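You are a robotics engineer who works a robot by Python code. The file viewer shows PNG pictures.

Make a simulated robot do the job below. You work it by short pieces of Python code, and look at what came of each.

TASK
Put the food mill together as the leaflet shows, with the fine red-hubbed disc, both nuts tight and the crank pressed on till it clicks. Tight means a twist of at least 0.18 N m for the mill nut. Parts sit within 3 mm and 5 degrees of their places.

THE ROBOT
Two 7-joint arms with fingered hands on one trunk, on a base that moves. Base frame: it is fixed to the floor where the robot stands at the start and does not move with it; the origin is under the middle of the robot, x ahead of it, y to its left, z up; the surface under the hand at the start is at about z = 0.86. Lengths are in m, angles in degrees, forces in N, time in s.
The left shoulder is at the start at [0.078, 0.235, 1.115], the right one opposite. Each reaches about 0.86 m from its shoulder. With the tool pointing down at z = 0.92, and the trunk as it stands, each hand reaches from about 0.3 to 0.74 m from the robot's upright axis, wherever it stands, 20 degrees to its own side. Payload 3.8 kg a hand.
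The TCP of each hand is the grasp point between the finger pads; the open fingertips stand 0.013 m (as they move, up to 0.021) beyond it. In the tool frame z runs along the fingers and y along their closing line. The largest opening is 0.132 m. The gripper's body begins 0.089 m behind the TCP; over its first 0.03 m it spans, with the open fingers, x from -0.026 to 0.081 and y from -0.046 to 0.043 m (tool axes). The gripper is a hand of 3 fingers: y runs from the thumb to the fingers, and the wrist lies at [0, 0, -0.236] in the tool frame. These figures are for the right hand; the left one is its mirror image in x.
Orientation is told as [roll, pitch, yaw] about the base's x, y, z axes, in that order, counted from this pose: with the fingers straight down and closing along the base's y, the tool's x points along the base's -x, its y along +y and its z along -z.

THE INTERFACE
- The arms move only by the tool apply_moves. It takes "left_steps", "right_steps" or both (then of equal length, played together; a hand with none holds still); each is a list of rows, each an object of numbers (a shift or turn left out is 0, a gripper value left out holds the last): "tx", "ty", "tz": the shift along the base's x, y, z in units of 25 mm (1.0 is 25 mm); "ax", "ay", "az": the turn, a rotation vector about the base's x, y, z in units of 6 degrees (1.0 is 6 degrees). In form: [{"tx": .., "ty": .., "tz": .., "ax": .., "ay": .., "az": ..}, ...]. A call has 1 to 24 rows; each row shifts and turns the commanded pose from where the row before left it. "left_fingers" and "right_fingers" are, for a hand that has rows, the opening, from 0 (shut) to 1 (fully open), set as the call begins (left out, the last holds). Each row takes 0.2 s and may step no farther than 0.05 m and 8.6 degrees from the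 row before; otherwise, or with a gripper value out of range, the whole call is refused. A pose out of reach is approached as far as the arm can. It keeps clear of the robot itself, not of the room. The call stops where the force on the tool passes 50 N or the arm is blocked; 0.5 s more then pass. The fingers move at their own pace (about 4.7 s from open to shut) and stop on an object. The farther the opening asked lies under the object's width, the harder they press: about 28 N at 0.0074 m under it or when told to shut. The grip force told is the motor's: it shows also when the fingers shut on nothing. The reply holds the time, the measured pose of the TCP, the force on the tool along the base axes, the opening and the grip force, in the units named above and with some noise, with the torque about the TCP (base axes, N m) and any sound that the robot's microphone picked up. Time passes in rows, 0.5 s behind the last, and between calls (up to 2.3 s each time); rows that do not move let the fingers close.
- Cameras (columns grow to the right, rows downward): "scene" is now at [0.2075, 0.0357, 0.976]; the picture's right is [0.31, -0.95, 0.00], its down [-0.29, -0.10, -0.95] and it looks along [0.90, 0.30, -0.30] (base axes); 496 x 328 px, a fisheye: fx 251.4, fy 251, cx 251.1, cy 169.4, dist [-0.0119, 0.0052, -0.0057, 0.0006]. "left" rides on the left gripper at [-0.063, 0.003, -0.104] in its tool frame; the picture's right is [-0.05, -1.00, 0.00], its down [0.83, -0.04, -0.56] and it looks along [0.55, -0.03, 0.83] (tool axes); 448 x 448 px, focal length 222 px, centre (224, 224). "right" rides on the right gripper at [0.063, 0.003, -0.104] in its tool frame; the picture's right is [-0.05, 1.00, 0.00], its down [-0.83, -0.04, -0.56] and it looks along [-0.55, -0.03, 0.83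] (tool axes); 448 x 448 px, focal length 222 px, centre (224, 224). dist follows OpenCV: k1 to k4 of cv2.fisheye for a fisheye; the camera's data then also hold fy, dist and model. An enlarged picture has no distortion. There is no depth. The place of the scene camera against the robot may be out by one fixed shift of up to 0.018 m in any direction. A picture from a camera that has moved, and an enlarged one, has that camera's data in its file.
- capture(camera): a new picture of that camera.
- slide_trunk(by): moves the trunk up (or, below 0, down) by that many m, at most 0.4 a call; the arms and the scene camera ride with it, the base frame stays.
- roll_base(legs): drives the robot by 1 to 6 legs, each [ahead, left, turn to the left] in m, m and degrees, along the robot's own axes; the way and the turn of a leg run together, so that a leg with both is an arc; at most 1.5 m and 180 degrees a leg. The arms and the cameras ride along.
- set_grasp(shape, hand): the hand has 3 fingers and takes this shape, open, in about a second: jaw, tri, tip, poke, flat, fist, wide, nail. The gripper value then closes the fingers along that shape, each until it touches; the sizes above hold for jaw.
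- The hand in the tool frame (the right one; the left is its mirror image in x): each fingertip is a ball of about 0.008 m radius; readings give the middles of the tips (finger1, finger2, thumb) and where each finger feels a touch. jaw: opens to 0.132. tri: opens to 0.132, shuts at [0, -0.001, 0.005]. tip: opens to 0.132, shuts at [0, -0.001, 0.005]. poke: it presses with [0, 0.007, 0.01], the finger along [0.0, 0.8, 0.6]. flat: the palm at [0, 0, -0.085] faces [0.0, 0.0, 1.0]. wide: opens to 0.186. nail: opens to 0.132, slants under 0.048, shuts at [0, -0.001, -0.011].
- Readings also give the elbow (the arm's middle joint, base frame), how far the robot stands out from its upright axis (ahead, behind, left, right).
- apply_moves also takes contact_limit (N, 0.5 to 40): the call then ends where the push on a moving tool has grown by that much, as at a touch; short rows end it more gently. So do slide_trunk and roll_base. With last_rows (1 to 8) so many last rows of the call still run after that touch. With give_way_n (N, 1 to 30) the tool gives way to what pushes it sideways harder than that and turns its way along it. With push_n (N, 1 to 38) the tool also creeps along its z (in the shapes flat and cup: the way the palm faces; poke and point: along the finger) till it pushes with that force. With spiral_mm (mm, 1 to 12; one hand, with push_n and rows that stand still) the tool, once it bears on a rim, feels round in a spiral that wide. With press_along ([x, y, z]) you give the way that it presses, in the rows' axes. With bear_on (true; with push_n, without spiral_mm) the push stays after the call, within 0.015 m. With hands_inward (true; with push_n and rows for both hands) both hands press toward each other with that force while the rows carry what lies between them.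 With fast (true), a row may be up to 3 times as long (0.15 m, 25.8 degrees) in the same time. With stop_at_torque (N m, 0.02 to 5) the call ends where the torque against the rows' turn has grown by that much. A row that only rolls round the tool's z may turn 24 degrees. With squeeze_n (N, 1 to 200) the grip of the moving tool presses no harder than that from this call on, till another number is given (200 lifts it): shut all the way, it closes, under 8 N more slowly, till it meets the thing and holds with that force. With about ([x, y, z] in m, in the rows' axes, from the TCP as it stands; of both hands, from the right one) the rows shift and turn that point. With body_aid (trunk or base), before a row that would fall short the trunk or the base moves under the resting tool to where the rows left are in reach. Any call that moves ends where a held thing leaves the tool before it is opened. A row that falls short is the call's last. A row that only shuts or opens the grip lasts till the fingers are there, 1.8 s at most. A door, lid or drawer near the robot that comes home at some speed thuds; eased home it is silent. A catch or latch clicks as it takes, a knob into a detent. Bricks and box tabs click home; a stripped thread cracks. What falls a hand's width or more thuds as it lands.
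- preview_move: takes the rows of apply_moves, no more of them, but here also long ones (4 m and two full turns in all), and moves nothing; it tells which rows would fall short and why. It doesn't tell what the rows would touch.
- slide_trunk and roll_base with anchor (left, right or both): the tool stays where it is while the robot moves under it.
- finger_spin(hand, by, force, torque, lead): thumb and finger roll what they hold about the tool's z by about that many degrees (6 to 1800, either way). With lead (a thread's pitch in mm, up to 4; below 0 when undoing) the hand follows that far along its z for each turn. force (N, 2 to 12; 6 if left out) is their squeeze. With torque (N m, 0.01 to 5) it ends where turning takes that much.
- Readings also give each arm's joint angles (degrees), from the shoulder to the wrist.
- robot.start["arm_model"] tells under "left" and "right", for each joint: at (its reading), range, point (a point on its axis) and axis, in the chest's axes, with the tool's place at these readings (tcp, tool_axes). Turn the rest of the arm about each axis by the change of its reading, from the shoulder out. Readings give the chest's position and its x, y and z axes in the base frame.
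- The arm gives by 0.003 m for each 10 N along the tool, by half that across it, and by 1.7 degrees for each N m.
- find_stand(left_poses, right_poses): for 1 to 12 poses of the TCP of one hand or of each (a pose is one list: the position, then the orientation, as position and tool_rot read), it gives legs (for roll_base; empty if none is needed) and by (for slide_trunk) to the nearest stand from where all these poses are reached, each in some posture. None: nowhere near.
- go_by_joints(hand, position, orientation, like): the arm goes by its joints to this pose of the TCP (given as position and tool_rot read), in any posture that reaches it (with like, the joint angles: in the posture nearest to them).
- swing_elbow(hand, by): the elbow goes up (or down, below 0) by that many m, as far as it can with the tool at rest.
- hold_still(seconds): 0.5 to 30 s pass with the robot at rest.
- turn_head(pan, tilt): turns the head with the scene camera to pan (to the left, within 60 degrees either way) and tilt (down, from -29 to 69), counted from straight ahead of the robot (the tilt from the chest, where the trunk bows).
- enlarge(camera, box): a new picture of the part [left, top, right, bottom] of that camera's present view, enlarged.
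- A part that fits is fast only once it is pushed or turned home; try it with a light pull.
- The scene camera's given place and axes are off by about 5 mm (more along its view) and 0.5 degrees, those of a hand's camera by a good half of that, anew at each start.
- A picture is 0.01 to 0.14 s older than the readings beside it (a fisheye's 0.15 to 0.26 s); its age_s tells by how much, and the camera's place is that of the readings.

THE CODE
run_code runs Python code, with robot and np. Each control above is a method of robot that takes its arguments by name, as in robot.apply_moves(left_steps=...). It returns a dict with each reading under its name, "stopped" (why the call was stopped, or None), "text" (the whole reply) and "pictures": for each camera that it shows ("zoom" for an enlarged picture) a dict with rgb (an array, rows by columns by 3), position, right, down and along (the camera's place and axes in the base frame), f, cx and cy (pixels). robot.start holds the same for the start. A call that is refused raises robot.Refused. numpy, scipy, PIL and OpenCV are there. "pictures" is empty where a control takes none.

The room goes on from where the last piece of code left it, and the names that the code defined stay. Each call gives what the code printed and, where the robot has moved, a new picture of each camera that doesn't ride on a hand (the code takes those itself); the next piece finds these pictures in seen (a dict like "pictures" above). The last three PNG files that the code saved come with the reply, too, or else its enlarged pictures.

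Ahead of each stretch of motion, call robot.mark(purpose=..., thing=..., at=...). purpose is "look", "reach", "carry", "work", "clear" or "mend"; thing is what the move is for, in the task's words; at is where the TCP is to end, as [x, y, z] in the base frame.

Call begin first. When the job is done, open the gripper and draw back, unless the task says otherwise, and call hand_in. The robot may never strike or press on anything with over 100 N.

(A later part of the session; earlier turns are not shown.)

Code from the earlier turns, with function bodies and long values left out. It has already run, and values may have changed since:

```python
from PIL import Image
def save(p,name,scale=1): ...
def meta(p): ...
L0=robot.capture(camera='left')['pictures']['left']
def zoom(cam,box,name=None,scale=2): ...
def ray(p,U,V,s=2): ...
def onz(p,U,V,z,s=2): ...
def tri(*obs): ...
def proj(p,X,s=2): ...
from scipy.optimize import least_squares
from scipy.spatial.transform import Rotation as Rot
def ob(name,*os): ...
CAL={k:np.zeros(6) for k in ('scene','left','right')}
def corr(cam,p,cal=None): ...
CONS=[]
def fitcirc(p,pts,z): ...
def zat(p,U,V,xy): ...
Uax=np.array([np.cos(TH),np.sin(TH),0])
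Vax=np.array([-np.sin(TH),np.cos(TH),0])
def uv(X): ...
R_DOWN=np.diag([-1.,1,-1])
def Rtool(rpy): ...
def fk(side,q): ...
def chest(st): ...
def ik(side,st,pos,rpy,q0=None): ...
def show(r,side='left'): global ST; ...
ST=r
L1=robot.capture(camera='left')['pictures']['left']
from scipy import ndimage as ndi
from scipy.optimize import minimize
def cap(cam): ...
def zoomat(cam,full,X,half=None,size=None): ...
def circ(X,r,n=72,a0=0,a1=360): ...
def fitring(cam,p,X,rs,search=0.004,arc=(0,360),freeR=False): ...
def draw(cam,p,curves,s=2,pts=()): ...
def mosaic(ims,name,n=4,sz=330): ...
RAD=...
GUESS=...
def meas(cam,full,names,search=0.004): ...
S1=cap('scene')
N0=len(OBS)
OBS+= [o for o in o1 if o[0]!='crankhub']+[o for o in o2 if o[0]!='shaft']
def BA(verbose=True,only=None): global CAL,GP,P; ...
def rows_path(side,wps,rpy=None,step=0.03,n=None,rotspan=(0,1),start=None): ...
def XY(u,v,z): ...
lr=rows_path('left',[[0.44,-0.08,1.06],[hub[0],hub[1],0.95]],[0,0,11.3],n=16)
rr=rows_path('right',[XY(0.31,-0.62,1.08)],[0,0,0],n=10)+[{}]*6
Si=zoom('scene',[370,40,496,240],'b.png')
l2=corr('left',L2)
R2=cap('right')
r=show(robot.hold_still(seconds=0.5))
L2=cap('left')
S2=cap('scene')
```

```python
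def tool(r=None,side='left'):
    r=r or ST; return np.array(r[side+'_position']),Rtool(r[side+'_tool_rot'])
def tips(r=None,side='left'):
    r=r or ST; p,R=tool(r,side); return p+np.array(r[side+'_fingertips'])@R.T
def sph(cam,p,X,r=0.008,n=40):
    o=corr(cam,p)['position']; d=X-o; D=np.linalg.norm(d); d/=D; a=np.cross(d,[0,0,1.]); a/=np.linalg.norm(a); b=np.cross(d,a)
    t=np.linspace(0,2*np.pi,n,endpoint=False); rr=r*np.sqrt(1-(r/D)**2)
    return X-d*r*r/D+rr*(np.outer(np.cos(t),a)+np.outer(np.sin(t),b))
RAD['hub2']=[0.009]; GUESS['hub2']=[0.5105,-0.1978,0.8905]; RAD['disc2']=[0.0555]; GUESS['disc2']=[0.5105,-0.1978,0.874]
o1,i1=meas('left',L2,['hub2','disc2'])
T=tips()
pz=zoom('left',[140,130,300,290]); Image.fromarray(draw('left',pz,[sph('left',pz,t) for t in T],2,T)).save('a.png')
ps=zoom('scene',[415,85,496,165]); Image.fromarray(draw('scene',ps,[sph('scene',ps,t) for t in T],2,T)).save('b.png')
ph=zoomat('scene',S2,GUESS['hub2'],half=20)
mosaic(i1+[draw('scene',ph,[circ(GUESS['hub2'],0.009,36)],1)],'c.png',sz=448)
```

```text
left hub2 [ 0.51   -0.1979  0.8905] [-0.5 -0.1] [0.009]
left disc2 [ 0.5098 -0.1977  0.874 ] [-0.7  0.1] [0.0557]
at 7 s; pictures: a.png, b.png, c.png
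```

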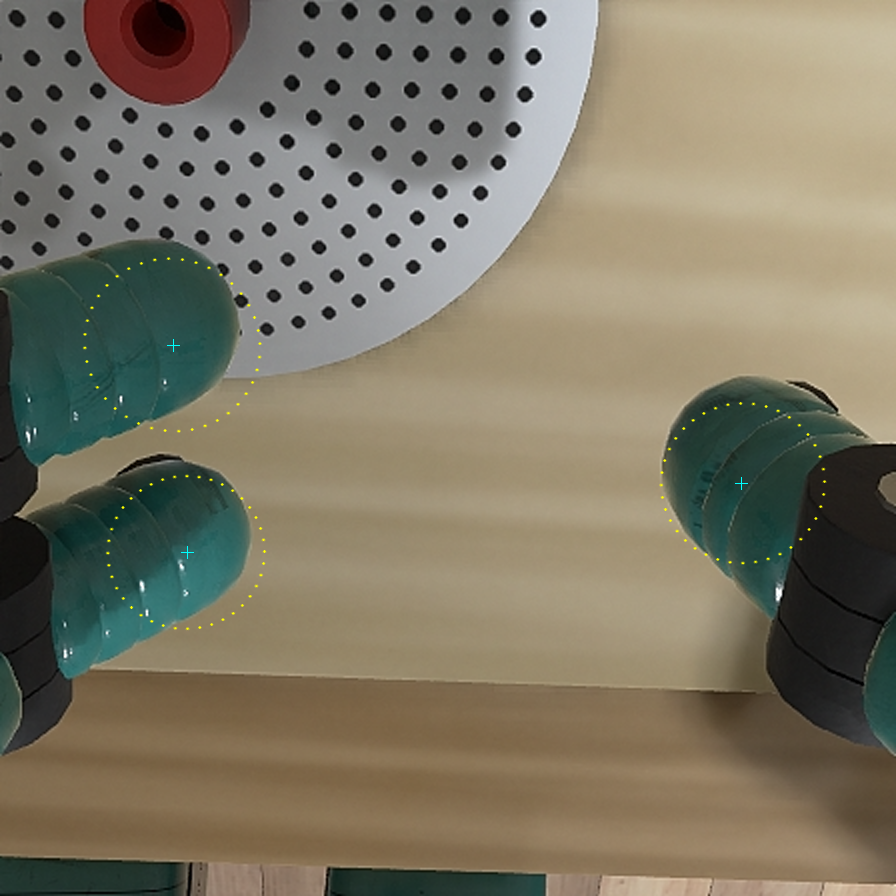

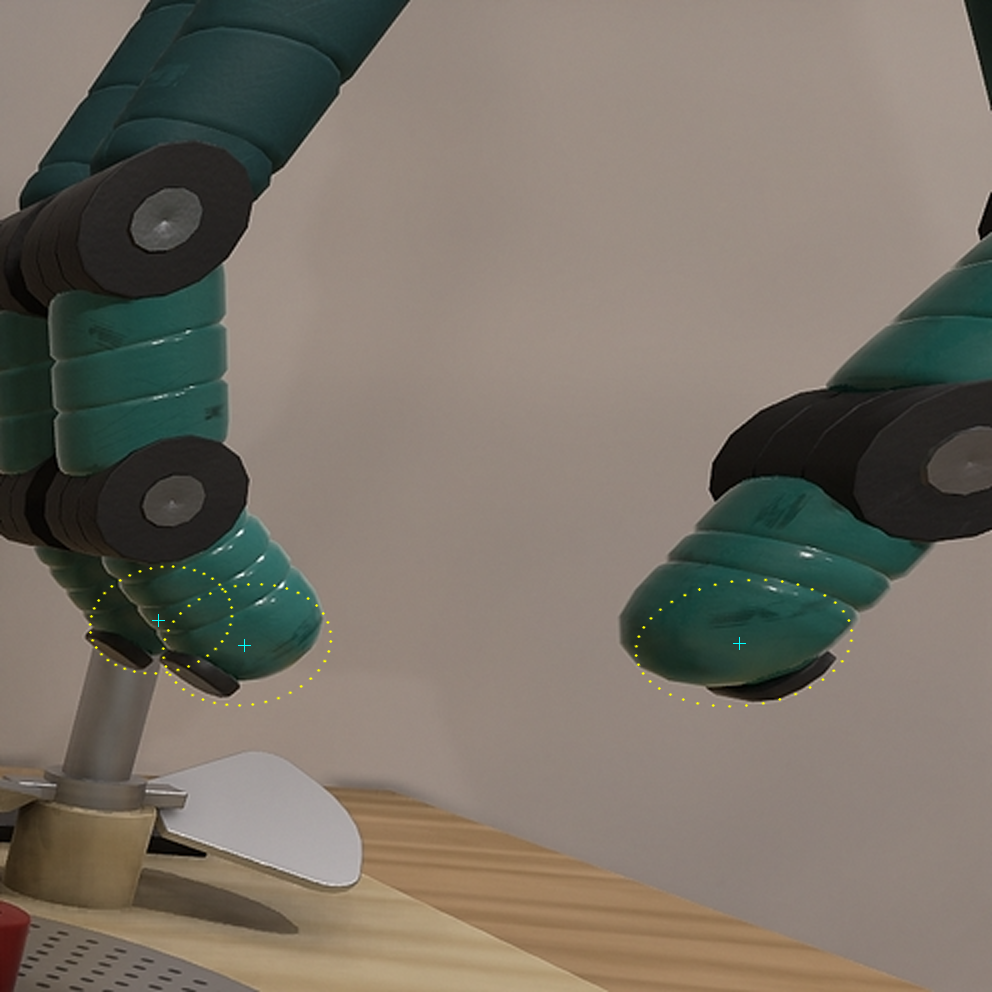

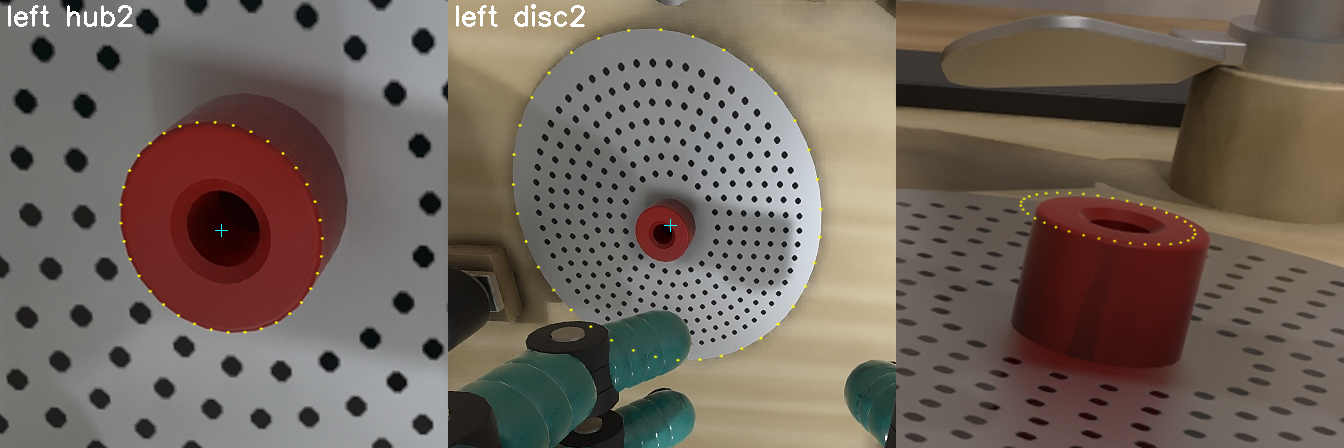

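```python
OBS+=[o1[0]]
ob('hub2',('scene',ph,2*(1122-896),2*222))
ob('f1',('left',pz,152,326),('left',pz,152,326)); ob('f2',('left',pz,174,535),('scene',ps,237,622)); ob('th',('left',pz,743,457),('scene',ps,727,622))
T0=T.copy()
CONS.append(lambda P:np.r_[P['f1']-T0[0],P['f2']-T0[1],P['th']-T0[2]]/0.0008)
BA()
```

```text
cost 38.82434164852999 322 old [-1.2313  0.7266  0.7998  1.0549]
scene [  1.3275   2.8386 -11.4042] [-0.0968 -0.0094  0.4619] sd [2.1908 2.7664 2.3994]
left [1.2205 1.7172 4.3279] [ 0.1236 -0.0907 -0.0012] sd [0.5598 0.5919 0.8558]
right [-1.3296  0.9439 -0.8907] [-0.0947  0.1834 -0.161 ] sd [0.9389 1.0885 1.0769]
shift [ 17.0275  11.6076 -10.1552]
barc [ 0.6286 -0.148   0.8734] [1.3 0.7 1. ] [0.4, 0.4, 0.3]
barcorner [ 0.5922 -0.0362  0.8732] [1.4 0.8 1. ] [0.7, 0.3]
barcorner2 [ 0.6173 -0.031   0.8734] [1.6 0.8 1.2] [0.7, 0.8]
bare [ 0.6073 -0.0472  0.8733] [1.2 0.7 1. ] [0.8, 0.5, 0.3]
blackhub [0.5464 0.0234 0.8878] [1.2 0.8 1. ] [1.1, 0.6, 0.8]
blk1 [ 0.3631 -0.0098  0.8784] [0.8 0.7 0.8] [1.0, 1.3, 0.3]
blk2 [ 0.365  -0.019   0.8786] [0.8 0.7 0.8] [0.2, 0.1, 0.4]
blk3 [ 0.4024 -0.0019  0.8783] [0.9 0.7 0.8] [0.6, 0.4, 0.2]
blk4 [ 0.4041 -0.0111  0.8783] [0.9 0.7 0.8] [0.6, 0.4, 0.8]
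boardc [0.3356 0.0513 0.8685] [0.8 0.7 0.9] [0.8, 1.0, 0.1]
crankhub [ 0.4588 -0.074   0.8862] [0.9 0.6 0.8] [0.5, 1.7, 0.7, 1.0]
f1 [ 0.496  -0.2109  0.9446] [0.5 0.5 0.7] [0.2, 0.2]
f2 [ 0.4726 -0.2158  0.9441] [0.5 0.5 0.6] [1.4, 1.9]
foot1 [0.4123 0.2492 0.8905] [1.1 1.  1.2] [0.2, 0.2]
hub [ 0.4906 -0.2412  0.8877] [1.1 0.7 0.9] [0.1, 0.3]
hub2 [ 0.508  -0.1984  0.8899] [0.6 0.5 0.6] [1.3, 1.4]
leafhub [0.5071 0.2475 0.9042] [1.4 1.3 1.2] [0.2, 0.3]
leafknob [0.512  0.2252 0.9039] [1.3 1.2 1.2] [0.1, 0.2]
lug1 [0.3427 0.1927 0.9604] [0.8 0.8 0.9] [0.2, 0.2]
lug2 [0.3697 0.1979 0.9604] [0.8 0.8 0.9] [0.8, 0.8]
nut1 [0.393  0.0219 0.887 ] [0.8 0.6 0.8] [0.2, 0.5, 0.7, 0.0, 0.8, 0.2]
nut2 [ 0.4087 -0.0904  0.8872] [0.8 0.6 0.8] [0.3, 0.5, 0.7, 0.3, 0.7]
shaft [ 0.5927 -0.2291  0.9628] [1.6 0.8 0.9] [0.8, 0.4, 0.5]
sleeve [ 0.4111 -0.0275  0.9132] [0.8 0.6 0.8] [0.7, 0.6, 0.7, 1.0, 0.7]
studLb [0.3114 0.4134 0.9607] [1.2 1.2 1.1] [0.6, 0.2]
studR [0.3532 0.2099 0.981 ] [0.8 0.7 0.9] [0.6, 0.5, 0.6]
studRb [0.3532 0.2098 0.9606] [0.8 0.8 0.9] [0.7, 0.7]
th [ 0.496  -0.2694  0.9443] [0.5 0.5 0.6] [0.7, 1.0]
at 7 s; pictures: none, as the robot has not moved
```

```python
def camR(p):
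    return Rot.from_matrix(np.stack([p['right'],p['down'],p['along']],1)).as_matrix()
smp=[(L0,[0.3613,0.2497,1.1157],[0,0,0]),(L1,[0.363,0.0746,1.1164],[-0.1,-0.1,11.3]),(L2,ST['left_position'],ST['left_tool_rot'])]
for p,t,e in smp: print(Rtool(e).T@(p['position']-np.array(t)),Rot.from_matrix(Rtool(e).T@camR(p)).as_rotvec(degrees=True))
C_T=np.mean([Rtool(e).T@(p['position']-np.array(t)) for p,t,e in smp],0)
C_R=Rot.from_matrix([Rtool(e).T@camR(p) for p,t,e in smp]).mean().as_matrix()
def posed(p,t,R):
    q=dict(p); q['position']=np.array(t)+R@C_T; q['right'],q['down'],q['along']=(R@C_R).T; return q
def fuse(p,t,e):
    R=Rot.from_matrix([Rtool(e),camR(p)@C_R.T]).mean().as_matrix()
    return (np.array(t)+p['position']-R@C_T)/2,R
for i,o in enumerate(OBS):
    if o[1]=='left':
        for p,t,e in smp:
            if np.linalg.norm(p['position']-o[2]['position'])<0.003: OBS[i]=(o[0],o[1],posed(o[2],*fuse(p,t,e)),o[3],o[4])
FT=[(ray(posed(pz,np.zeros(3),np.eye(3)),U,V)[1],np.array(X)) for (U,V),X in zip([(152,326),(174,535),(743,457)],ST['left_fingertips'])]
OBS[:]=[o for o in OBS if not(o[0] in('f1','f2','th') and o[1]=='left')]
ob('f2',('scene',ps,237,622)); ob('th',('scene',ps,727,622))
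tt,RR=fuse(L2,ST['left_position'],ST['left_tool_rot']); T0=tt+np.array(ST['left_fingertips'])@RR.T
CONS[1]=lambda P:np.r_[(P['f2']-T0[1])/0.001,(P['th']-T0[2])/0.001,(P['hub2'][2]-P['hub'][2])/2e-4]
import inspect
def BA(verbose=True,only=None):
    global CAL,P,GP,GK
    from collections import Counter
    cnt=Counter(o[0] for o in OBS)
    use=[(i,o) for i,o in enumerate(OBS) if cnt[o[0]]>1]
    names=sorted({o[0] for i,o in use}); cams=['scene','left','right']
    gk=[];gi=[]
    for i,o in use:
        for j,(c_,ps_,al) in enumerate(gk):
            if c_==o[1] and np.linalg.norm(ps_-o[2]['position'])<3e-4 and np.linalg.norm(al-o[2]['along'])<2e-3: gi.append(j);break
        else: gk.append((o[1],np.array(o[2]['position']),np.array(o[2]['along']))); gi.append(len(gk)-1)
    gi=np.array(gi); ci=np.array([cams.index(o[1]) for i,o in use]); ni=np.array([names.index(o[0]) for i,o in use]); old=np.array([i<N0 for i,o in use])
    O=np.array([o[2]['position'] for i,o in use]); Rm=np.array([camR(o[2]) for i,o in use])
    D=np.array([Rm[k].T@ray(o[2],o[3],o[4])[1] for k,(i,o) in enumerate(use)]); F=np.array([o[2]['f'] for i,o in use])
    X0=[P[nm] if nm in P else np.array(GUESS[nm],float) if nm in GUESS else tri(*[(corr(o[1],o[2]),o[3],o[4]) for i,o in use if o[0]==nm])[0] for nm in names]
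    ng=len(gk); nb=28+6*ng
    def res(x):
        cal=x[:18].reshape(3,6); g=x[28:nb].reshape(-1,6); X=x[nb:].reshape(-1,3)
        o=O+np.einsum('kij,kj->ki',Rm,cal[ci,:3])+(ci==0)[:,None]*x[18:21]+g[gi,:3]+((ci==0)&old)[:,None]*x[25:28]
        d=np.einsum('kij,kj->ki',Rm,D+np.cross(cal[ci,3:],D)); d=d+np.cross(g[gi,3:],d)
        w=np.array([0,0,x[24]]); o=o+old[:,None]*(x[21:24]+np.cross(w,o)); d=d+old[:,None]*np.cross(w,d)
        v=X[ni]-o; dist=np.linalg.norm(v,axis=1)
        r=[(np.cross(v,d)/np.hypot(0.00015,dist*0.8/F)[:,None]).ravel(),cal[0]/[.003,.003,.005,.006,.006,.006],(cal[1:]/[.0016,.0016,.003,.0035,.0035,.0035]).ravel(),x[18:21]/.008,x[21:28]/[.002,.002,.0002,.003,.002,.002,.0002],(g/[5e-4,5e-4,5e-4,1e-3,1e-3,1e-3]).ravel()]
        for dd,Xf in FT:
            dc=C_R.T@dd; r.append(np.cross(Xf-C_T-C_R@cal[1,:3],C_R@(dc+np.cross(cal[1,3:],dc)))/0.0007)
        Pd=dict(zip(names,X))
        for f in CONS: r.append(np.array(f(Pd)))
        return np.concatenate(r)
    x0=np.concatenate([CAL['scene'],CAL['left'],CAL['right'],CAL['shift'],np.zeros(7+6*ng)]+X0)
    s=least_squares(res,x0,x_scale=1e-3,method='lm'); x=s.x
    CAL={'scene':x[0:6],'left':x[6:12],'right':x[12:18],'shift':x[18:21]}; P=dict(zip(names,x[nb:].reshape(-1,3)))
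    sd=np.sqrt(np.abs(np.diag(np.linalg.pinv(s.jac.T@s.jac)))); GP=x[28:nb].reshape(-1,6); GK=gk
    if verbose:
        print('cost',s.cost,len(s.fun),'old',x[21:28]*1e3)
        for j,k in enumerate(cams): print(k,CAL[k][:3]*1e3,np.degrees(CAL[k][3:]),'sd',sd[6*j:6*j+3]*1e3)
        print('shift',CAL['shift']*1e3); print('last groups',[(gk[j][0],np.round(GP[j,:3]*1e3,1)) for j in range(ng)][-3:])
        for j,n in enumerate(names):
            if only is None or n in only: print(n,P[n],np.round(sd[nb+3*j:nb+3*j+3]*1e3,1),[round(float(np.linalg.norm(s.fun[3*k:3*k+3])),1) for k in np.where(ni==j)[0]])
BA(); print(tt)
```

```text
[-0.065   0.0048 -0.1045] [-25.9235  27.2997 -90.1222]
[-0.0635  0.0034 -0.1039] [-25.9597  27.357  -90.0812]
[-0.0656  0.0029 -0.1048] [-25.8207  27.2957 -89.8612]
cost 25.382156207369416 326 old [-0.0357  0.1337  0.1193  0.5427 -1.0653  2.3829  0.053 ]
scene [-0.0137  0.9656  0.8778] [-0.1066  0.1546  0.411 ] sd [2.7338 2.804  3.9912]
left [1.6754 0.891  5.4273] [-0.0157  0.0325  0.1534] sd [0.4806 0.5177 1.0138]
right [-0.304   0.5473 -1.1898] [-0.0845  0.0471 -0.0567] sd [1.0638 1.1538 1.2424]
shift [ 7.1504  4.2879 -7.1812]
last groups [('scene', array([ 0.2, -0.1,  0.3])), ('left', array([0.2, 0.4, 0. ])), ('scene', array([-0.1,  0. , -0.7]))]
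barc [ 0.6272 -0.149   0.8751] [1.5 0.9 1.1] [0.4, 0.3, 0.3]
barcorner [ 0.591  -0.0377  0.8749] [1.5 0.8 1.2] [0.7, 0.3]
barcorner2 [ 0.616  -0.0326  0.8751] [1.7 0.9 1.3] [0.7, 0.8]
bare [ 0.6063 -0.0487  0.875 ] [1.4 0.8 1.1] [0.8, 0.3, 0.2]
blackhub [0.5458 0.0217 0.8893] [1.3 0.8 1.1] [1.0, 0.6, 0.6]
blk1 [ 0.3635 -0.0107  0.8799] [0.9 0.7 0.9] [0.9, 1.3, 0.5]
blk2 [ 0.3653 -0.0199  0.8801] [0.9 0.7 0.9] [0.2, 0.2, 0.1]
blk3 [ 0.4025 -0.003   0.8798] [1.  0.7 0.9] [0.6, 0.5, 0.1]
blk4 [ 0.4043 -0.0121  0.8798] [1.  0.7 0.9] [0.5, 0.4, 0.8]
boardc [0.3363 0.0501 0.8701] [0.9 0.8 1. ] [0.9, 0.9, 0.2]
crankhub [ 0.4584 -0.0749  0.8878] [1.  0.7 0.9] [0.7, 1.8, 0.6, 1.0]
f2 [ 0.473  -0.2172  0.9446] [1.  0.6 0.7] [0.2, 0.2]
foot1 [0.413  0.2463 0.8916] [1.2 1.1 1.3] [0.1, 0.1]
hub [ 0.4893 -0.2414  0.8903] [1.1 0.9 0.7] [0.2, 1.0]
hub2 [ 0.5082 -0.199   0.8904] [0.8 0.5 0.7] [0.3, 0.5]
leafhub [0.5076 0.2447 0.9051] [1.5 1.3 1.3] [0.0, 0.0]
leafknob [0.5124 0.2225 0.9049] [1.4 1.2 1.3] [0.1, 0.1]
lug1 [0.3439 0.1907 0.961 ] [0.9 0.8 1. ] [0.1, 0.0]
lug2 [0.3707 0.1958 0.9609] [0.9 0.8 1. ] [0.8, 0.8]
nut1 [0.3934 0.0208 0.8885] [0.9 0.7 0.9] [0.2, 0.5, 0.5, 0.2, 0.7, 0.5]
nut2 [ 0.4087 -0.0909  0.8887] [0.9 0.7 0.8] [0.4, 0.4, 0.4, 0.2, 0.2]
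shaft [ 0.5908 -0.2293  0.9643] [1.7 1.  1. ] [1.0, 0.4, 0.9]
sleeve [ 0.4112 -0.0282  0.9145] [0.9 0.7 0.8] [0.8, 0.4, 0.3, 0.8, 0.5]
studLb [0.3135 0.4093 0.9611] [1.3 1.5 1.1] [0.3, 0.1]
studR [0.3544 0.2078 0.9814] [0.9 0.8 1. ] [0.2, 0.2, 0.3]
studRb [0.3543 0.2076 0.9611] [0.9 0.8 1. ] [0.8, 0.8]
th [ 0.4954 -0.2702  0.9451] [0.9 0.7 0.7] [0.2, 0.2]
[ 0.4905 -0.2415  0.9491]
at 7 s; pictures: none, as the robot has not moved
```

```python
EST=[tt.copy(),np.array([0.05,0,11.4])]
def go(wps,rpy=None,step=0.03,n=None,rotspan=(0,1),fingers=None,hold=0,pre=0,quiet=False,**kw):
    rows=[{}]*pre+(rows_path('left',wps,rpy,step,n,rotspan,start=EST) if len(wps) else [])+[{}]*hold
    if fingers is not None: kw['left_fingers']=float(fingers)
    r=robot.apply_moves(left_steps=rows,**kw)
    pred=np.array(wps[-1],float) if len(wps) else EST[0]; pr=np.array(rpy if rpy is not None else EST[1],float)
    upd(r,pred,pr,quiet); return r
def upd(r,pred=None,pr=None,quiet=False):
    global ST
    ST=r; m=np.array(r['left_position']); e=np.array(r['left_tool_rot'])
    if pred is not None: print('reading-pred mm',np.round((m-pred)*1e3,1),'deg',np.round(e-pr,1))
    EST[0]=m if pred is None else np.where(abs(m-pred)<0.002,0.6*pred+0.4*m,m)
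    EST[1]=e if pr is None else np.where(abs(e-pr)<0.5,0.5*(pr+e),e)
    if not quiet: show(r)
def intool(p,X):
    # point measured in this left picture's own frame -> tool frame
    R=camR(p)@C_R.T; t=p['position']-R@C_T; return R.T@(np.array(X)-t)
g=P['hub2']-0.002*Vax; g[2]=0.888
robot.mark(purpose='reach',thing='fine red-hubbed disc',at=g.tolist())
r=go([g+[0,0,0.027],g],[0,0,11.3],step=0.015)
L3=cap('left'); o1,i1=meas('left',L3,['hub2'])
ph=zoomat('scene',cap('scene'),P['hub2'],half=40); save(ph,'b.png',2)
pz=zoom('left',[140,130,300,290]); save(pz,'a.png',2)
```

```text
reading-pred mm [1.4 2.4 0.4] deg [0.1 0.  0.2]
t: 9.0
left_position: [0.51, -0.1986, 0.8884]
left_tool_rot: [0.1, 0.0, 11.5]
left_force: [-0.4, 0.6, 0.0]
left_wrist_torque: [-0.01, -0.01, -0.03]
left_gripper_width: 0.0401
left_finger_force: 0.0
left_fingertips: [[-0.012, 0.0274, 0.0046], [0.012, 0.0281, 0.005], [0.0004, -0.0284, 0.0041]]
left_joint angles: [115.0, 32.5, -78.2, 93.8, -85.4, 86.5, -4.0]
left_elbow: [0.403, 0.0794, 1.1386]
left joints allow a turn about the tool's z of: [160.0, -180.0]
chest position: [0.0893, -0.2357, 1.1053]
--
left hub2 [ 0.5065 -0.2     0.8904] [-1.7 -1. ] [0.009]
at 9 s; pictures: scene, b.png, a.png
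```

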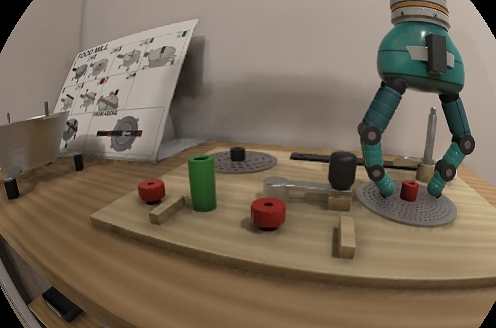

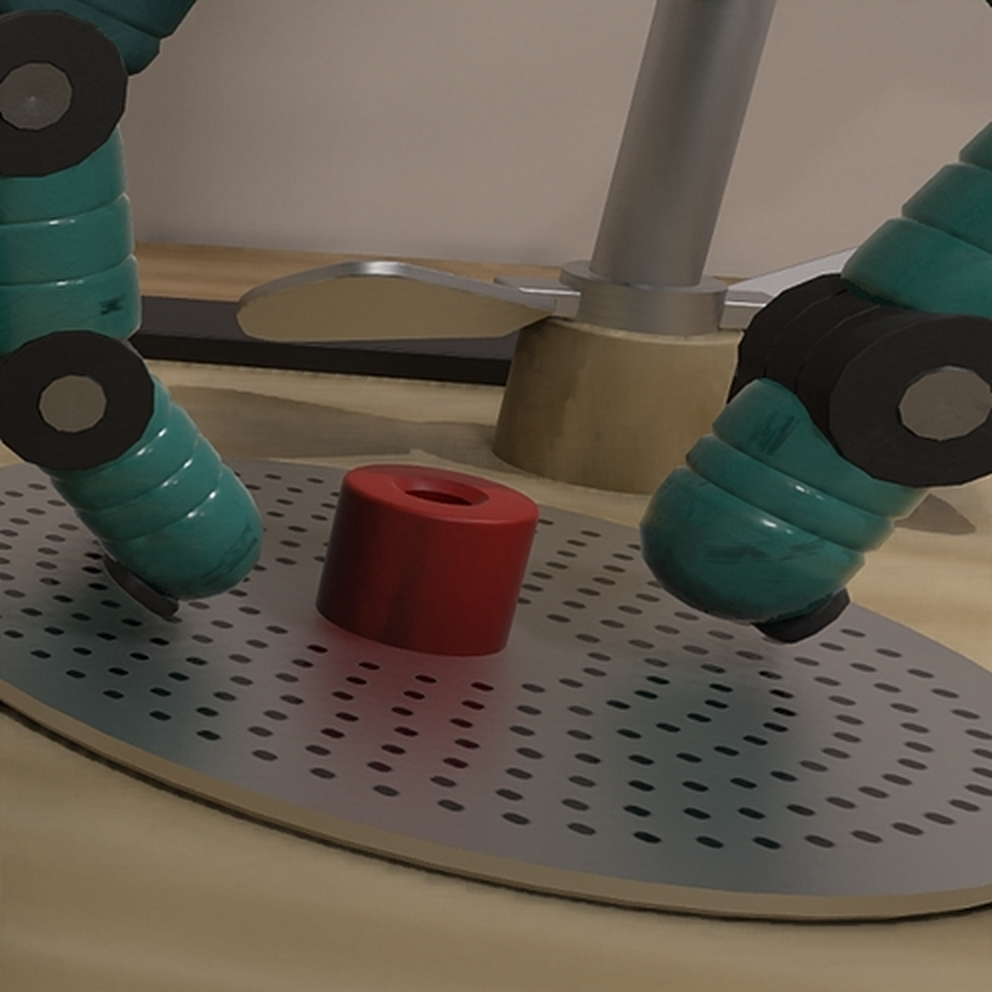

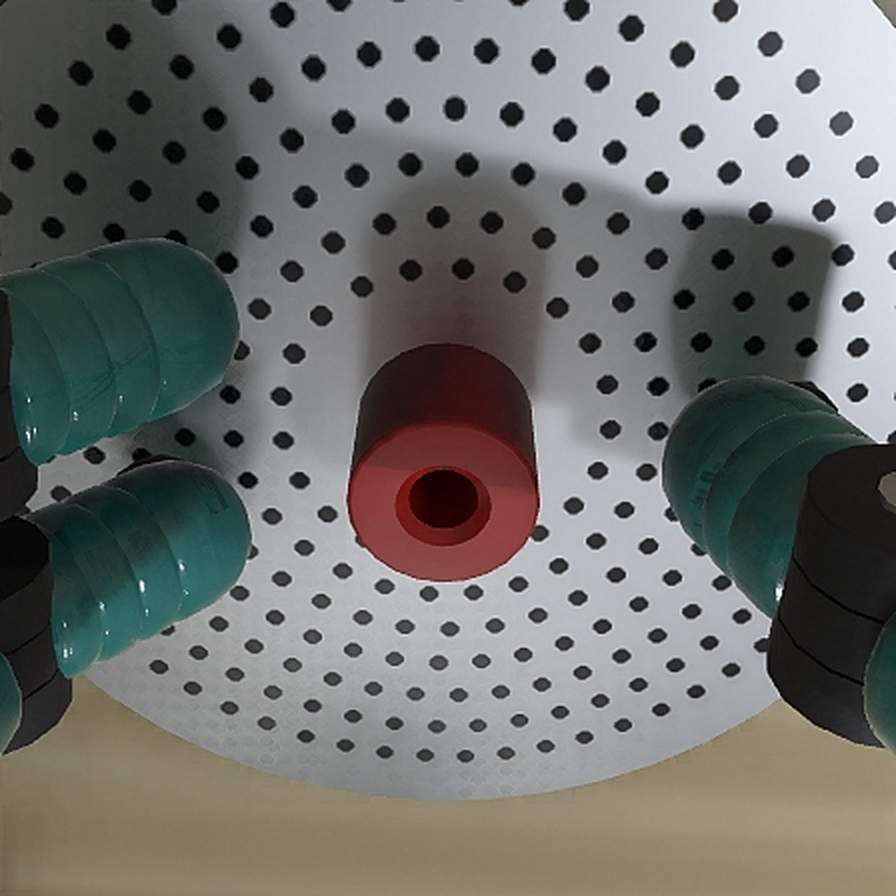

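```python
def camtcp(p):
    R=camR(p)@C_R.T; return p['position']-R@C_T
print('cam tcp',camtcp(L3),'cmd',g,'hub in tool',intool(L3,[0.5065,-0.2,0.8904]))
EST[0]=(g+camtcp(L3)+np.array(ST['left_position']))/3
r=go([],fingers=0.0,hold=1,squeeze_n=14)
L4=cap('left'); print('cam tcp',camtcp(L4)); o1,i1=meas('left',L4,['hub2'])
ph=zoomat('scene',cap('scene'),P['hub2'],half=40); save(ph,'b.png',2)
pz=zoom('left',[140,130,300,290]); save(pz,'a.png',2)
```

```text
cam tcp [ 0.5085 -0.2005  0.8877] cmd [ 0.5086 -0.201   0.888 ] hub in tool [ 0.0018  0.0009 -0.0027]
reading-pred mm [0.9 1.3 0.6] deg [0.  0.  0.1]
t: 11.2
left_position: [0.5099, -0.1987, 0.8886]
left_tool_rot: [0.1, 0.0, 11.5]
left_force: [-0.3, -0.6, -0.5]
left_mean force: [-0.08, 0.26, 0.11]
left_wrist_torque: [0.02, 0.03, 0.02]
left_gripper_width: 0.0091
left_finger_force: 10.0
left_fingertips: [[-0.0122, 0.0057, 0.0036], [0.0116, 0.0117, 0.0054], [-0.0003, -0.015, 0.0037]]
left_touch: [[-0.0064, 0.0025, 0.0042], [0.0089, 0.0085, 0.0051], [0.002, -0.0095, 0.0044]]
left_joint angles: [115.0, 32.5, -78.2, 93.8, -85.4, 86.5, -4.0]
left_elbow: [0.403, 0.0794, 1.1386]
left joints allow a turn about the tool's z of: [160.0, -180.0]
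chest position: [0.0893, -0.2357, 1.1053]
--
cam tcp [ 0.5084 -0.2006  0.8879]
left hub2 [ 0.5061 -0.2008  0.8904] [-2.1 -1.8] [0.009]
at 11 s; pictures: scene, b.png, a.png
```

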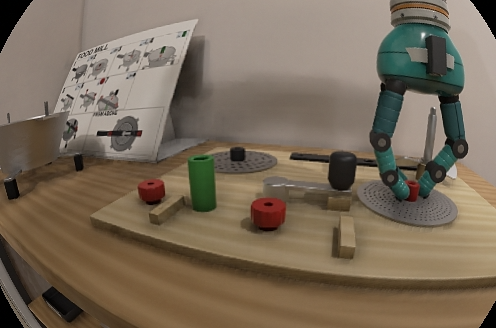

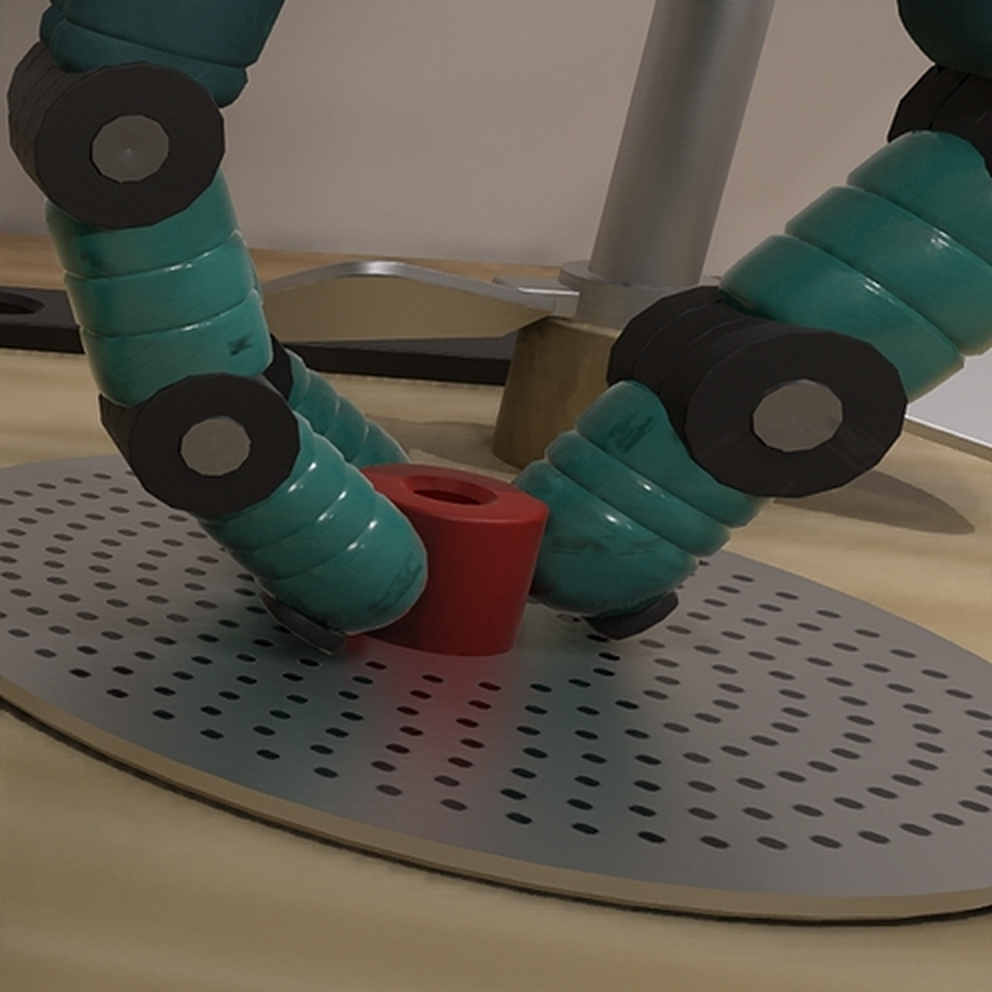

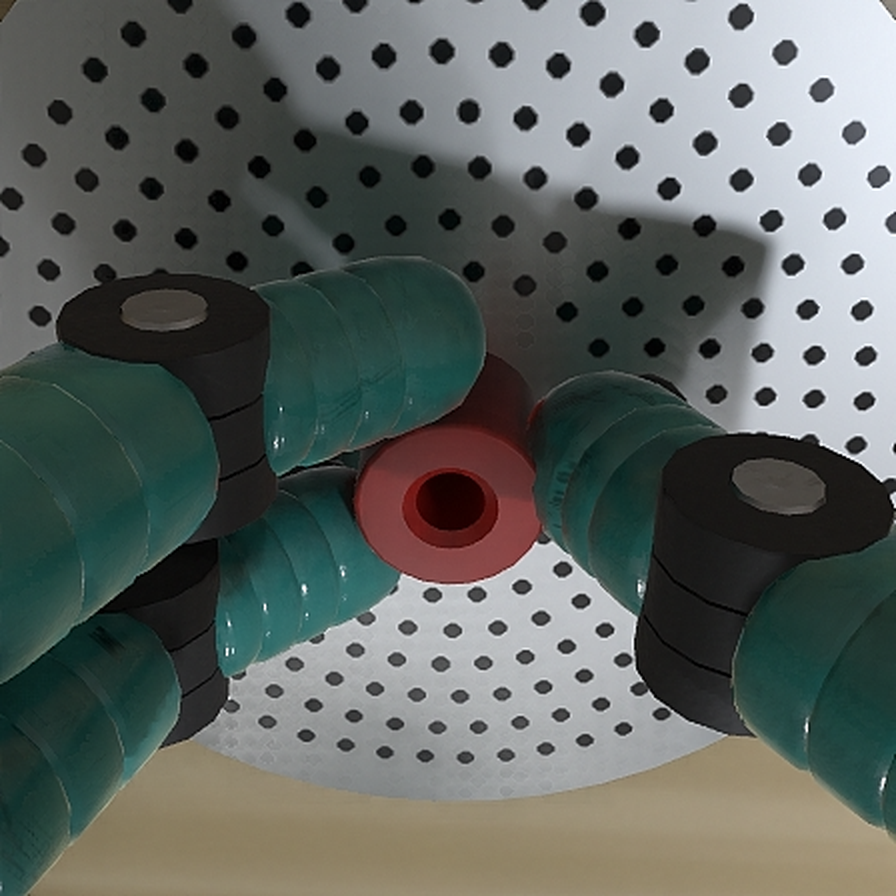

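```python
MC=(P['studRb'][:2]+P['studLb'][:2])/2; print(MC,np.linalg.norm(P['studRb'][:2]-P['studLb'][:2]))
EST[0]=g.copy()
robot.mark(purpose='carry',thing='fine red-hubbed disc',at=[float(MC[0]),float(MC[1]),0.908])
tgt=np.array([*MC,1.012])+0.002*Uax
r=go([g-0.007*Uax-0.003*Vax+[0,0,0.015],g-0.015*Uax+[0,0,0.07],XY(0.42,-0.12,1.015),XY(0.40,0.1,1.025),tgt],[0,0,11.3],n=24)
def look():
    L=cap('left'); c_=camtcp(L); print('cam tcp',c_,'-EST',np.round((c_-EST[0])*1e3,1)); return L
L5=look(); save(L5,'l.png',2)
Sm=zoom('scene',[0,50,110,170],'b.png')
```

```text
[0.3339 0.3085] 0.2057384824055283
reading-pred mm [0.4 2.9 0.6] deg [ 0.2  0.1 -0.4]
t: 16.5
left_position: [0.3363, 0.3118, 1.0126]
left_tool_rot: [0.2, 0.1, 10.9]
left_force: [0.7, -0.4, -1.2]
left_wrist_torque: [0.01, -0.01, 0.0]
left_gripper_width: 0.0076
left_finger_force: 14.3
left_fingertips: [[-0.0121, 0.0034, 0.0034], [0.0116, 0.0117, 0.0054], [-0.0003, -0.0124, 0.0037]]
left_touch: [[-0.0059, 0.0035, 0.0039], [0.0071, 0.0087, 0.005], [0.0023, -0.0066, 0.0034]]
left_joint angles: [103.4, 116.9, -71.3, 106.8, -70.4, 95.0, -74.3]
left_elbow: [0.0386, 0.3061, 1.2135]
left joints allow a turn about the tool's z of: [90.0, -240.0]
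chest position: [0.0895, -0.2359, 1.1043]
--
cam tcp [0.3353 0.3111 1.0127] -EST [-0.8 -0.7  0.5]
at 16 s; pictures: scene, l.png, b.png
```

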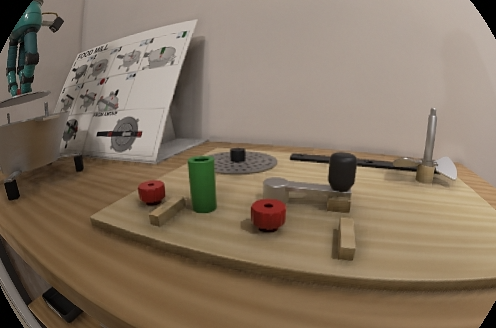

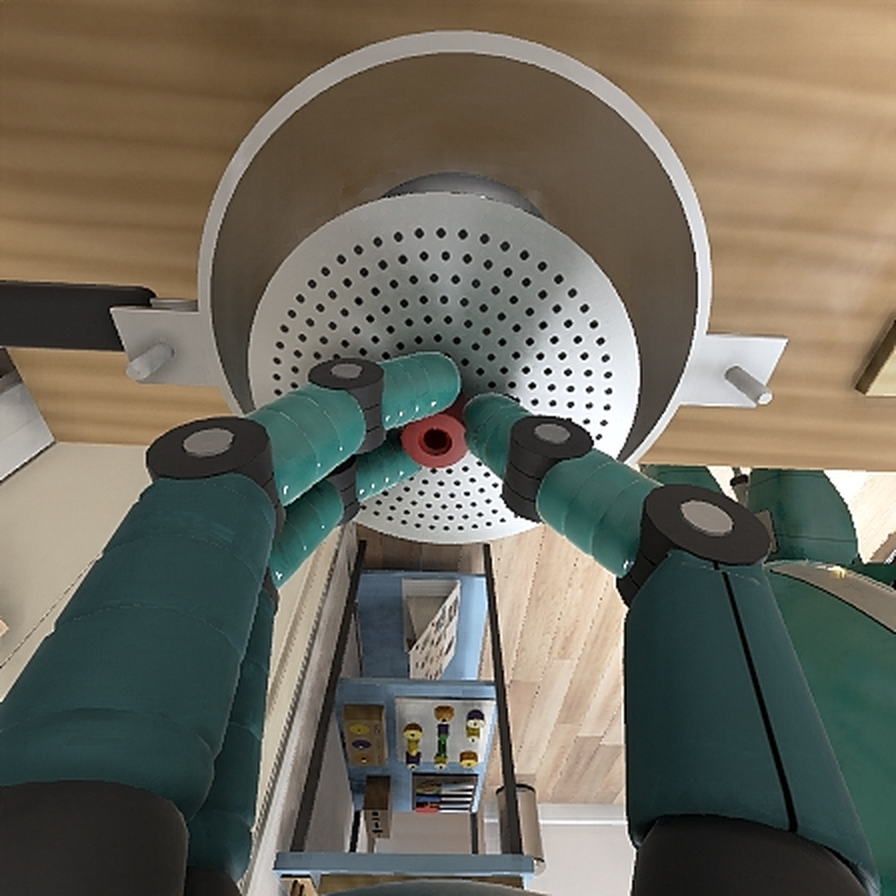

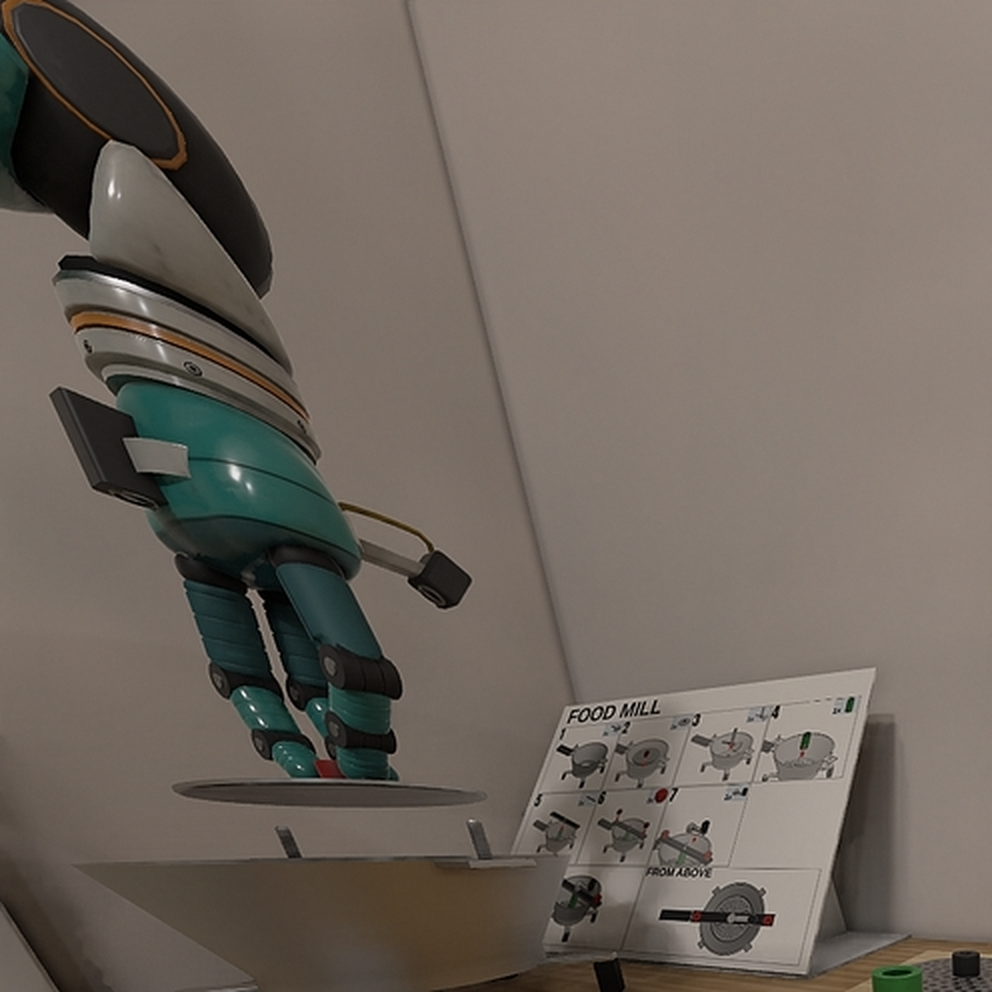

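```python
GUESS['studL']=[*P['studLb'][:2],0.9814]
o1,i1=meas('left',L5,['studR','studL'])
c_,w,rs=fitring('left',L5,[*MC,0.961],[0.0853,0.0893],0.004,arc=(-90,110),freeR=True); print('rim',c_,rs)
def fitpose(views,X,rings,rv0=(0,0),free=(1,1,1,1,1),blur=(3,1.5,0.8)):
    # rings: list of (radius, dz, arc); views: list of (cam,p)
    x=np.r_[np.zeros(3),np.array(rv0,float)]; fr=np.array(free,bool); X=np.array(X,float)
    def model(x,r,dz,arc): return X+x[:3]+Rot.from_rotvec([x[3],x[4],0]).apply(circ([0,0,dz],r,90,*arc))
    for bl in blur:
        V=[(corr(c_,p),ndi.gaussian_filter(np.log(np.asarray(p['rgb'],float)+12),(bl,bl,0))) for c_,p in views]
        def sc(y):
            xx=x.copy(); xx[fr]=y; t=0
            for q,im in V:
                e=(0.5+bl)*abs((X-q['position'])@q['along'])/q['f']
                for r,dz,arc in rings:
                    S=[]
                    for s_ in (1,-1):
                        w=proj(q,model(xx,r+s_*e,dz,arc),1)-0.5
                        S.append(np.stack([ndi.map_coordinates(im[...,k],[w[:,1],w[:,0]],order=1,mode='constant') for k in range(3)],1))
                    ok=(S[0][:,0]>0)&(S[1][:,0]>0)
                    t+=(np.sqrt(np.linalg.norm(S[0]-S[1],axis=1))*ok).mean()
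            return -t
        y0=x[fr]; st=np.array([.001,.001,.001,.02,.02])[fr]*bl/2
        s=minimize(sc,y0,method='Nelder-Mead',options=dict(xatol=1e-5,fatol=1e-5,maxfev=500,initial_simplex=np.vstack([y0,y0+np.diag(st)]))); x[fr]=s.x
    return X+x[:3],np.degrees(x[3:]),[model(x,*r_) for r_ in rings]
pd=zoom('left',[115,75,335,295]); ct=camtcp(L5)
c_,tl,cv_=fitpose([('left',pd)],ct-0.002*Uax+0.003*Vax+[0,0,0.0025],[(0.009,0,(0,360)),(0.0042,0,(0,360)),(0.0557,-0.0165,(0,360))])
print('hub',c_,'tilt',tl,'rel',uv(c_-ct),'disc centre',cv_[2].mean(0))
Image.fromarray(draw('left',pd,cv_)).save('a.png'); mosaic(i1,'c.png',sz=448)
zz=zoom('scene',[52,105,92,150],'b.png')
```

```text
left studR [0.3536 0.2058 0.9814] [-0.8 -1.9] [0.002]
left studL [0.313  0.4085 0.9814] [-0.6 -0.8] [0.002]
rim [0.3333 0.3071 0.961 ] [0.0851 0.0891]
hub [0.3322 0.3122 1.0153] tilt [-2.9534 -1.914 ] rel [-0.0028  0.0017  0.0025] disc centre [0.3328 0.3114 0.9988]
at 16 s; pictures: a.png, c.png, b.png
```

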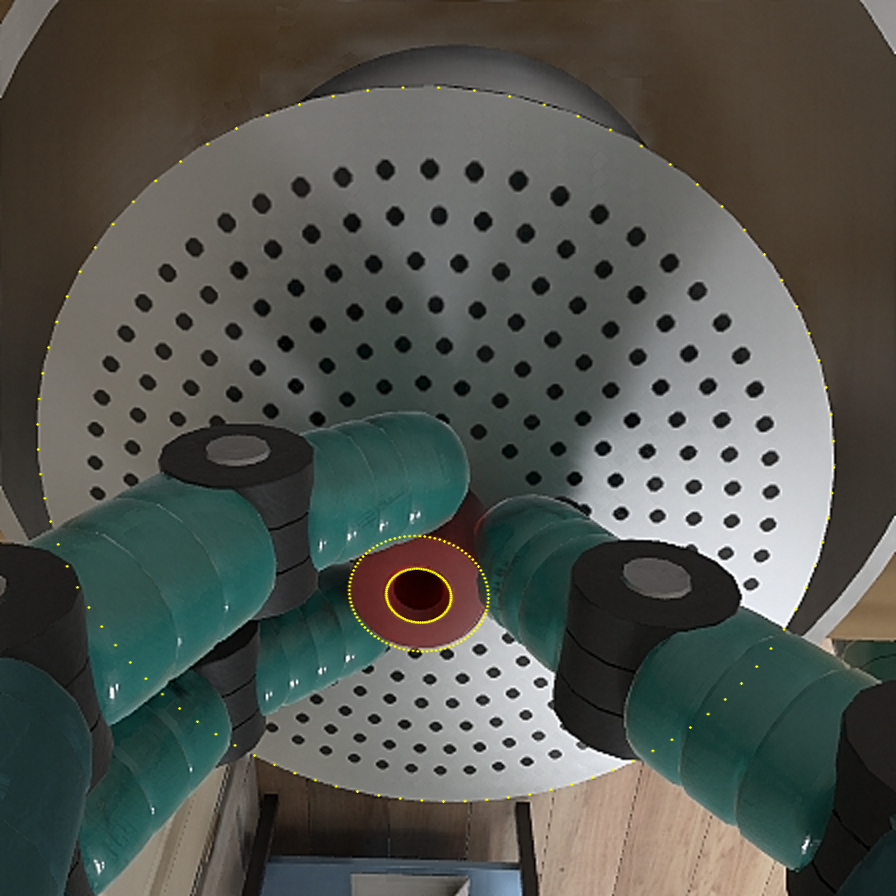

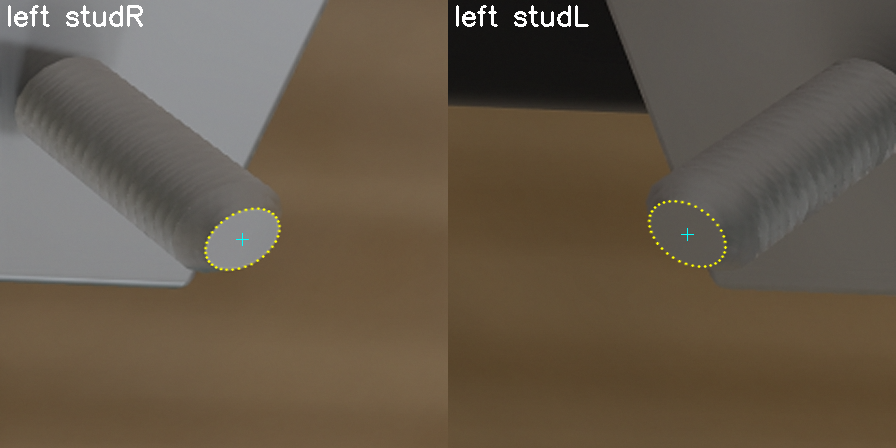

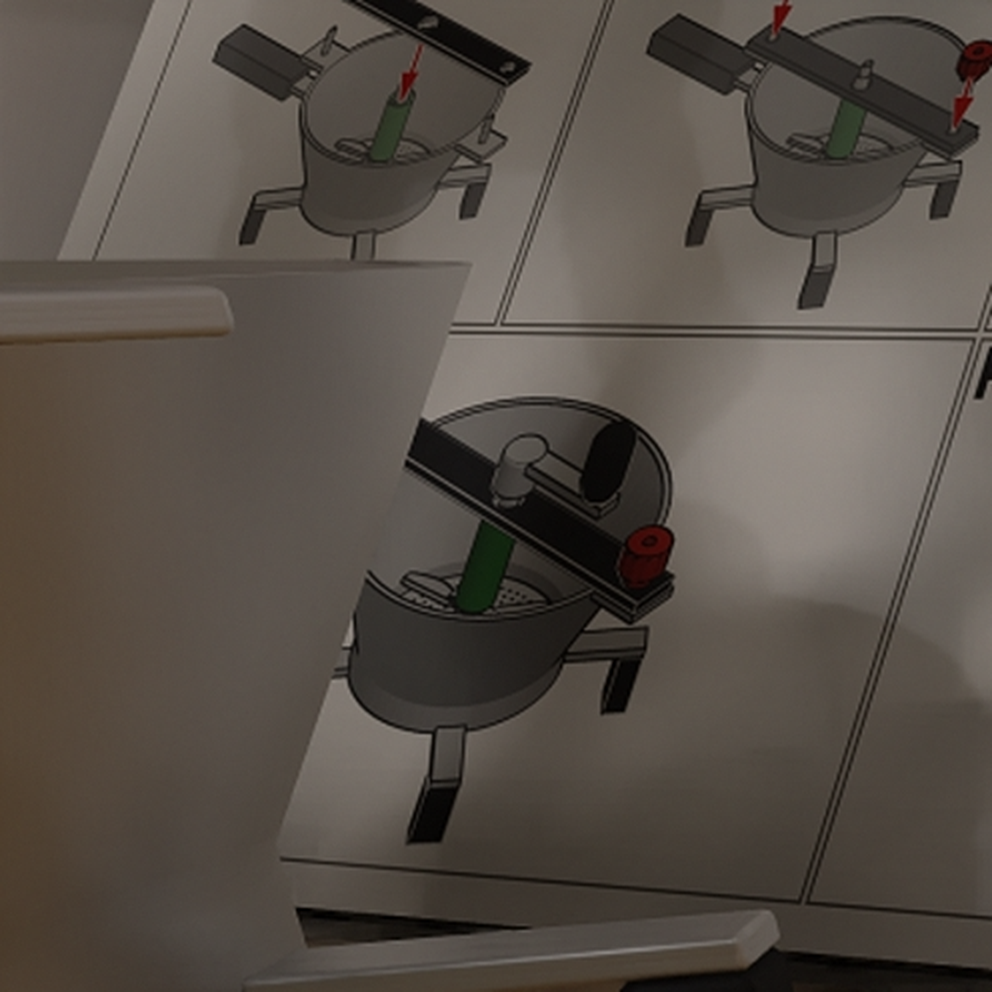

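```python
OBS+=o1
def aim(ct,pt,tilt,target,rpy=None,dyaw=0):
    Rc=Rot.from_rotvec([0,0,dyaw],degrees=True)*Rot.from_rotvec([-tilt[0],-tilt[1],0],degrees=True)
    Rn=Rc.as_matrix()@Rtool(EST[1] if rpy is None else rpy)
    return np.array(target)-Rc.apply(np.array(pt)-ct),Rot.from_matrix(Rn@R_DOWN.T).as_euler('xyz',degrees=True)
MC=np.array([0.3333,0.3071]); EST[0]=ct.copy()
t_,e_=aim(ct,cv_[2].mean(0),tl,[*MC,0.908]); print(t_,e_)
r=go([t_+[0,0,0.04],t_],e_,step=0.018)
L6=look(); ct=camtcp(L6); save(L6,'l.png',2)
pd=zoom('left',[115,75,335,295])
c_,tl,cv_=fitpose([('left',pd)],ct-0.0028*Uax+0.0017*Vax+[0,0,0.0025],[(0.009,0,(0,360)),(0.0042,0,(0,360)),(0.0557,-0.0165,(0,360))])
print('hub',c_,'tilt',tl,'rel',uv(c_-ct),'disc centre',cv_[2].mean(0))
Image.fromarray(draw('left',pd,cv_)).save('a.png')
print('rim',fitring('left',L6,[*MC,0.961],[0.0851,0.0891],0.004,arc=(-30,50),freeR=False))
```

```text
[0.3363 0.3062 0.9218] [ 3.3673  1.3588 11.1402]
reading-pred mm [ 0.8 -1.1  0.4] deg [-0.2  0.1 -0.1]
t: 18.2
left_position: [0.3371, 0.3051, 0.9222]
left_tool_rot: [3.2, 1.5, 11.0]
left_force: [0.2, 1.0, -1.6]
left_wrist_torque: [-0.02, 0.0, 0.0]
left_gripper_width: 0.0076
left_finger_force: 14.2
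left_fingertips: [[-0.0121, 0.0034, 0.0034], [0.0123, 0.0119, 0.0043], [-0.0003, -0.0124, 0.0037]]
left_touch: [[-0.0058, 0.004, 0.0042], [0.0079, 0.0083, 0.0053], [0.0028, -0.0066, 0.0037]]
left_joint angles: [94.4, 114.9, -77.2, 113.4, -77.4, 81.2, -69.5]
left_elbow: [0.0516, 0.3116, 1.2046]
left joints allow a turn about the tool's z of: [100.0, -240.0]
chest position: [0.0895, -0.2359, 1.1044]
--
cam tcp [0.3368 0.3046 0.922 ] -EST [ 0.2 -1.2  0. ]
hub [0.3341 0.3057 0.9248] tilt [-0.8204  1.1112] rel [-0.0024  0.0016  0.0027] disc centre [0.3337 0.3054 0.9083]
rim (array([0.3342, 0.3065, 0.961 ]), array([416.3546, 544.6185]), array([0.0851, 0.0891]))
at 18 s; pictures: scene, l.png, a.png
```

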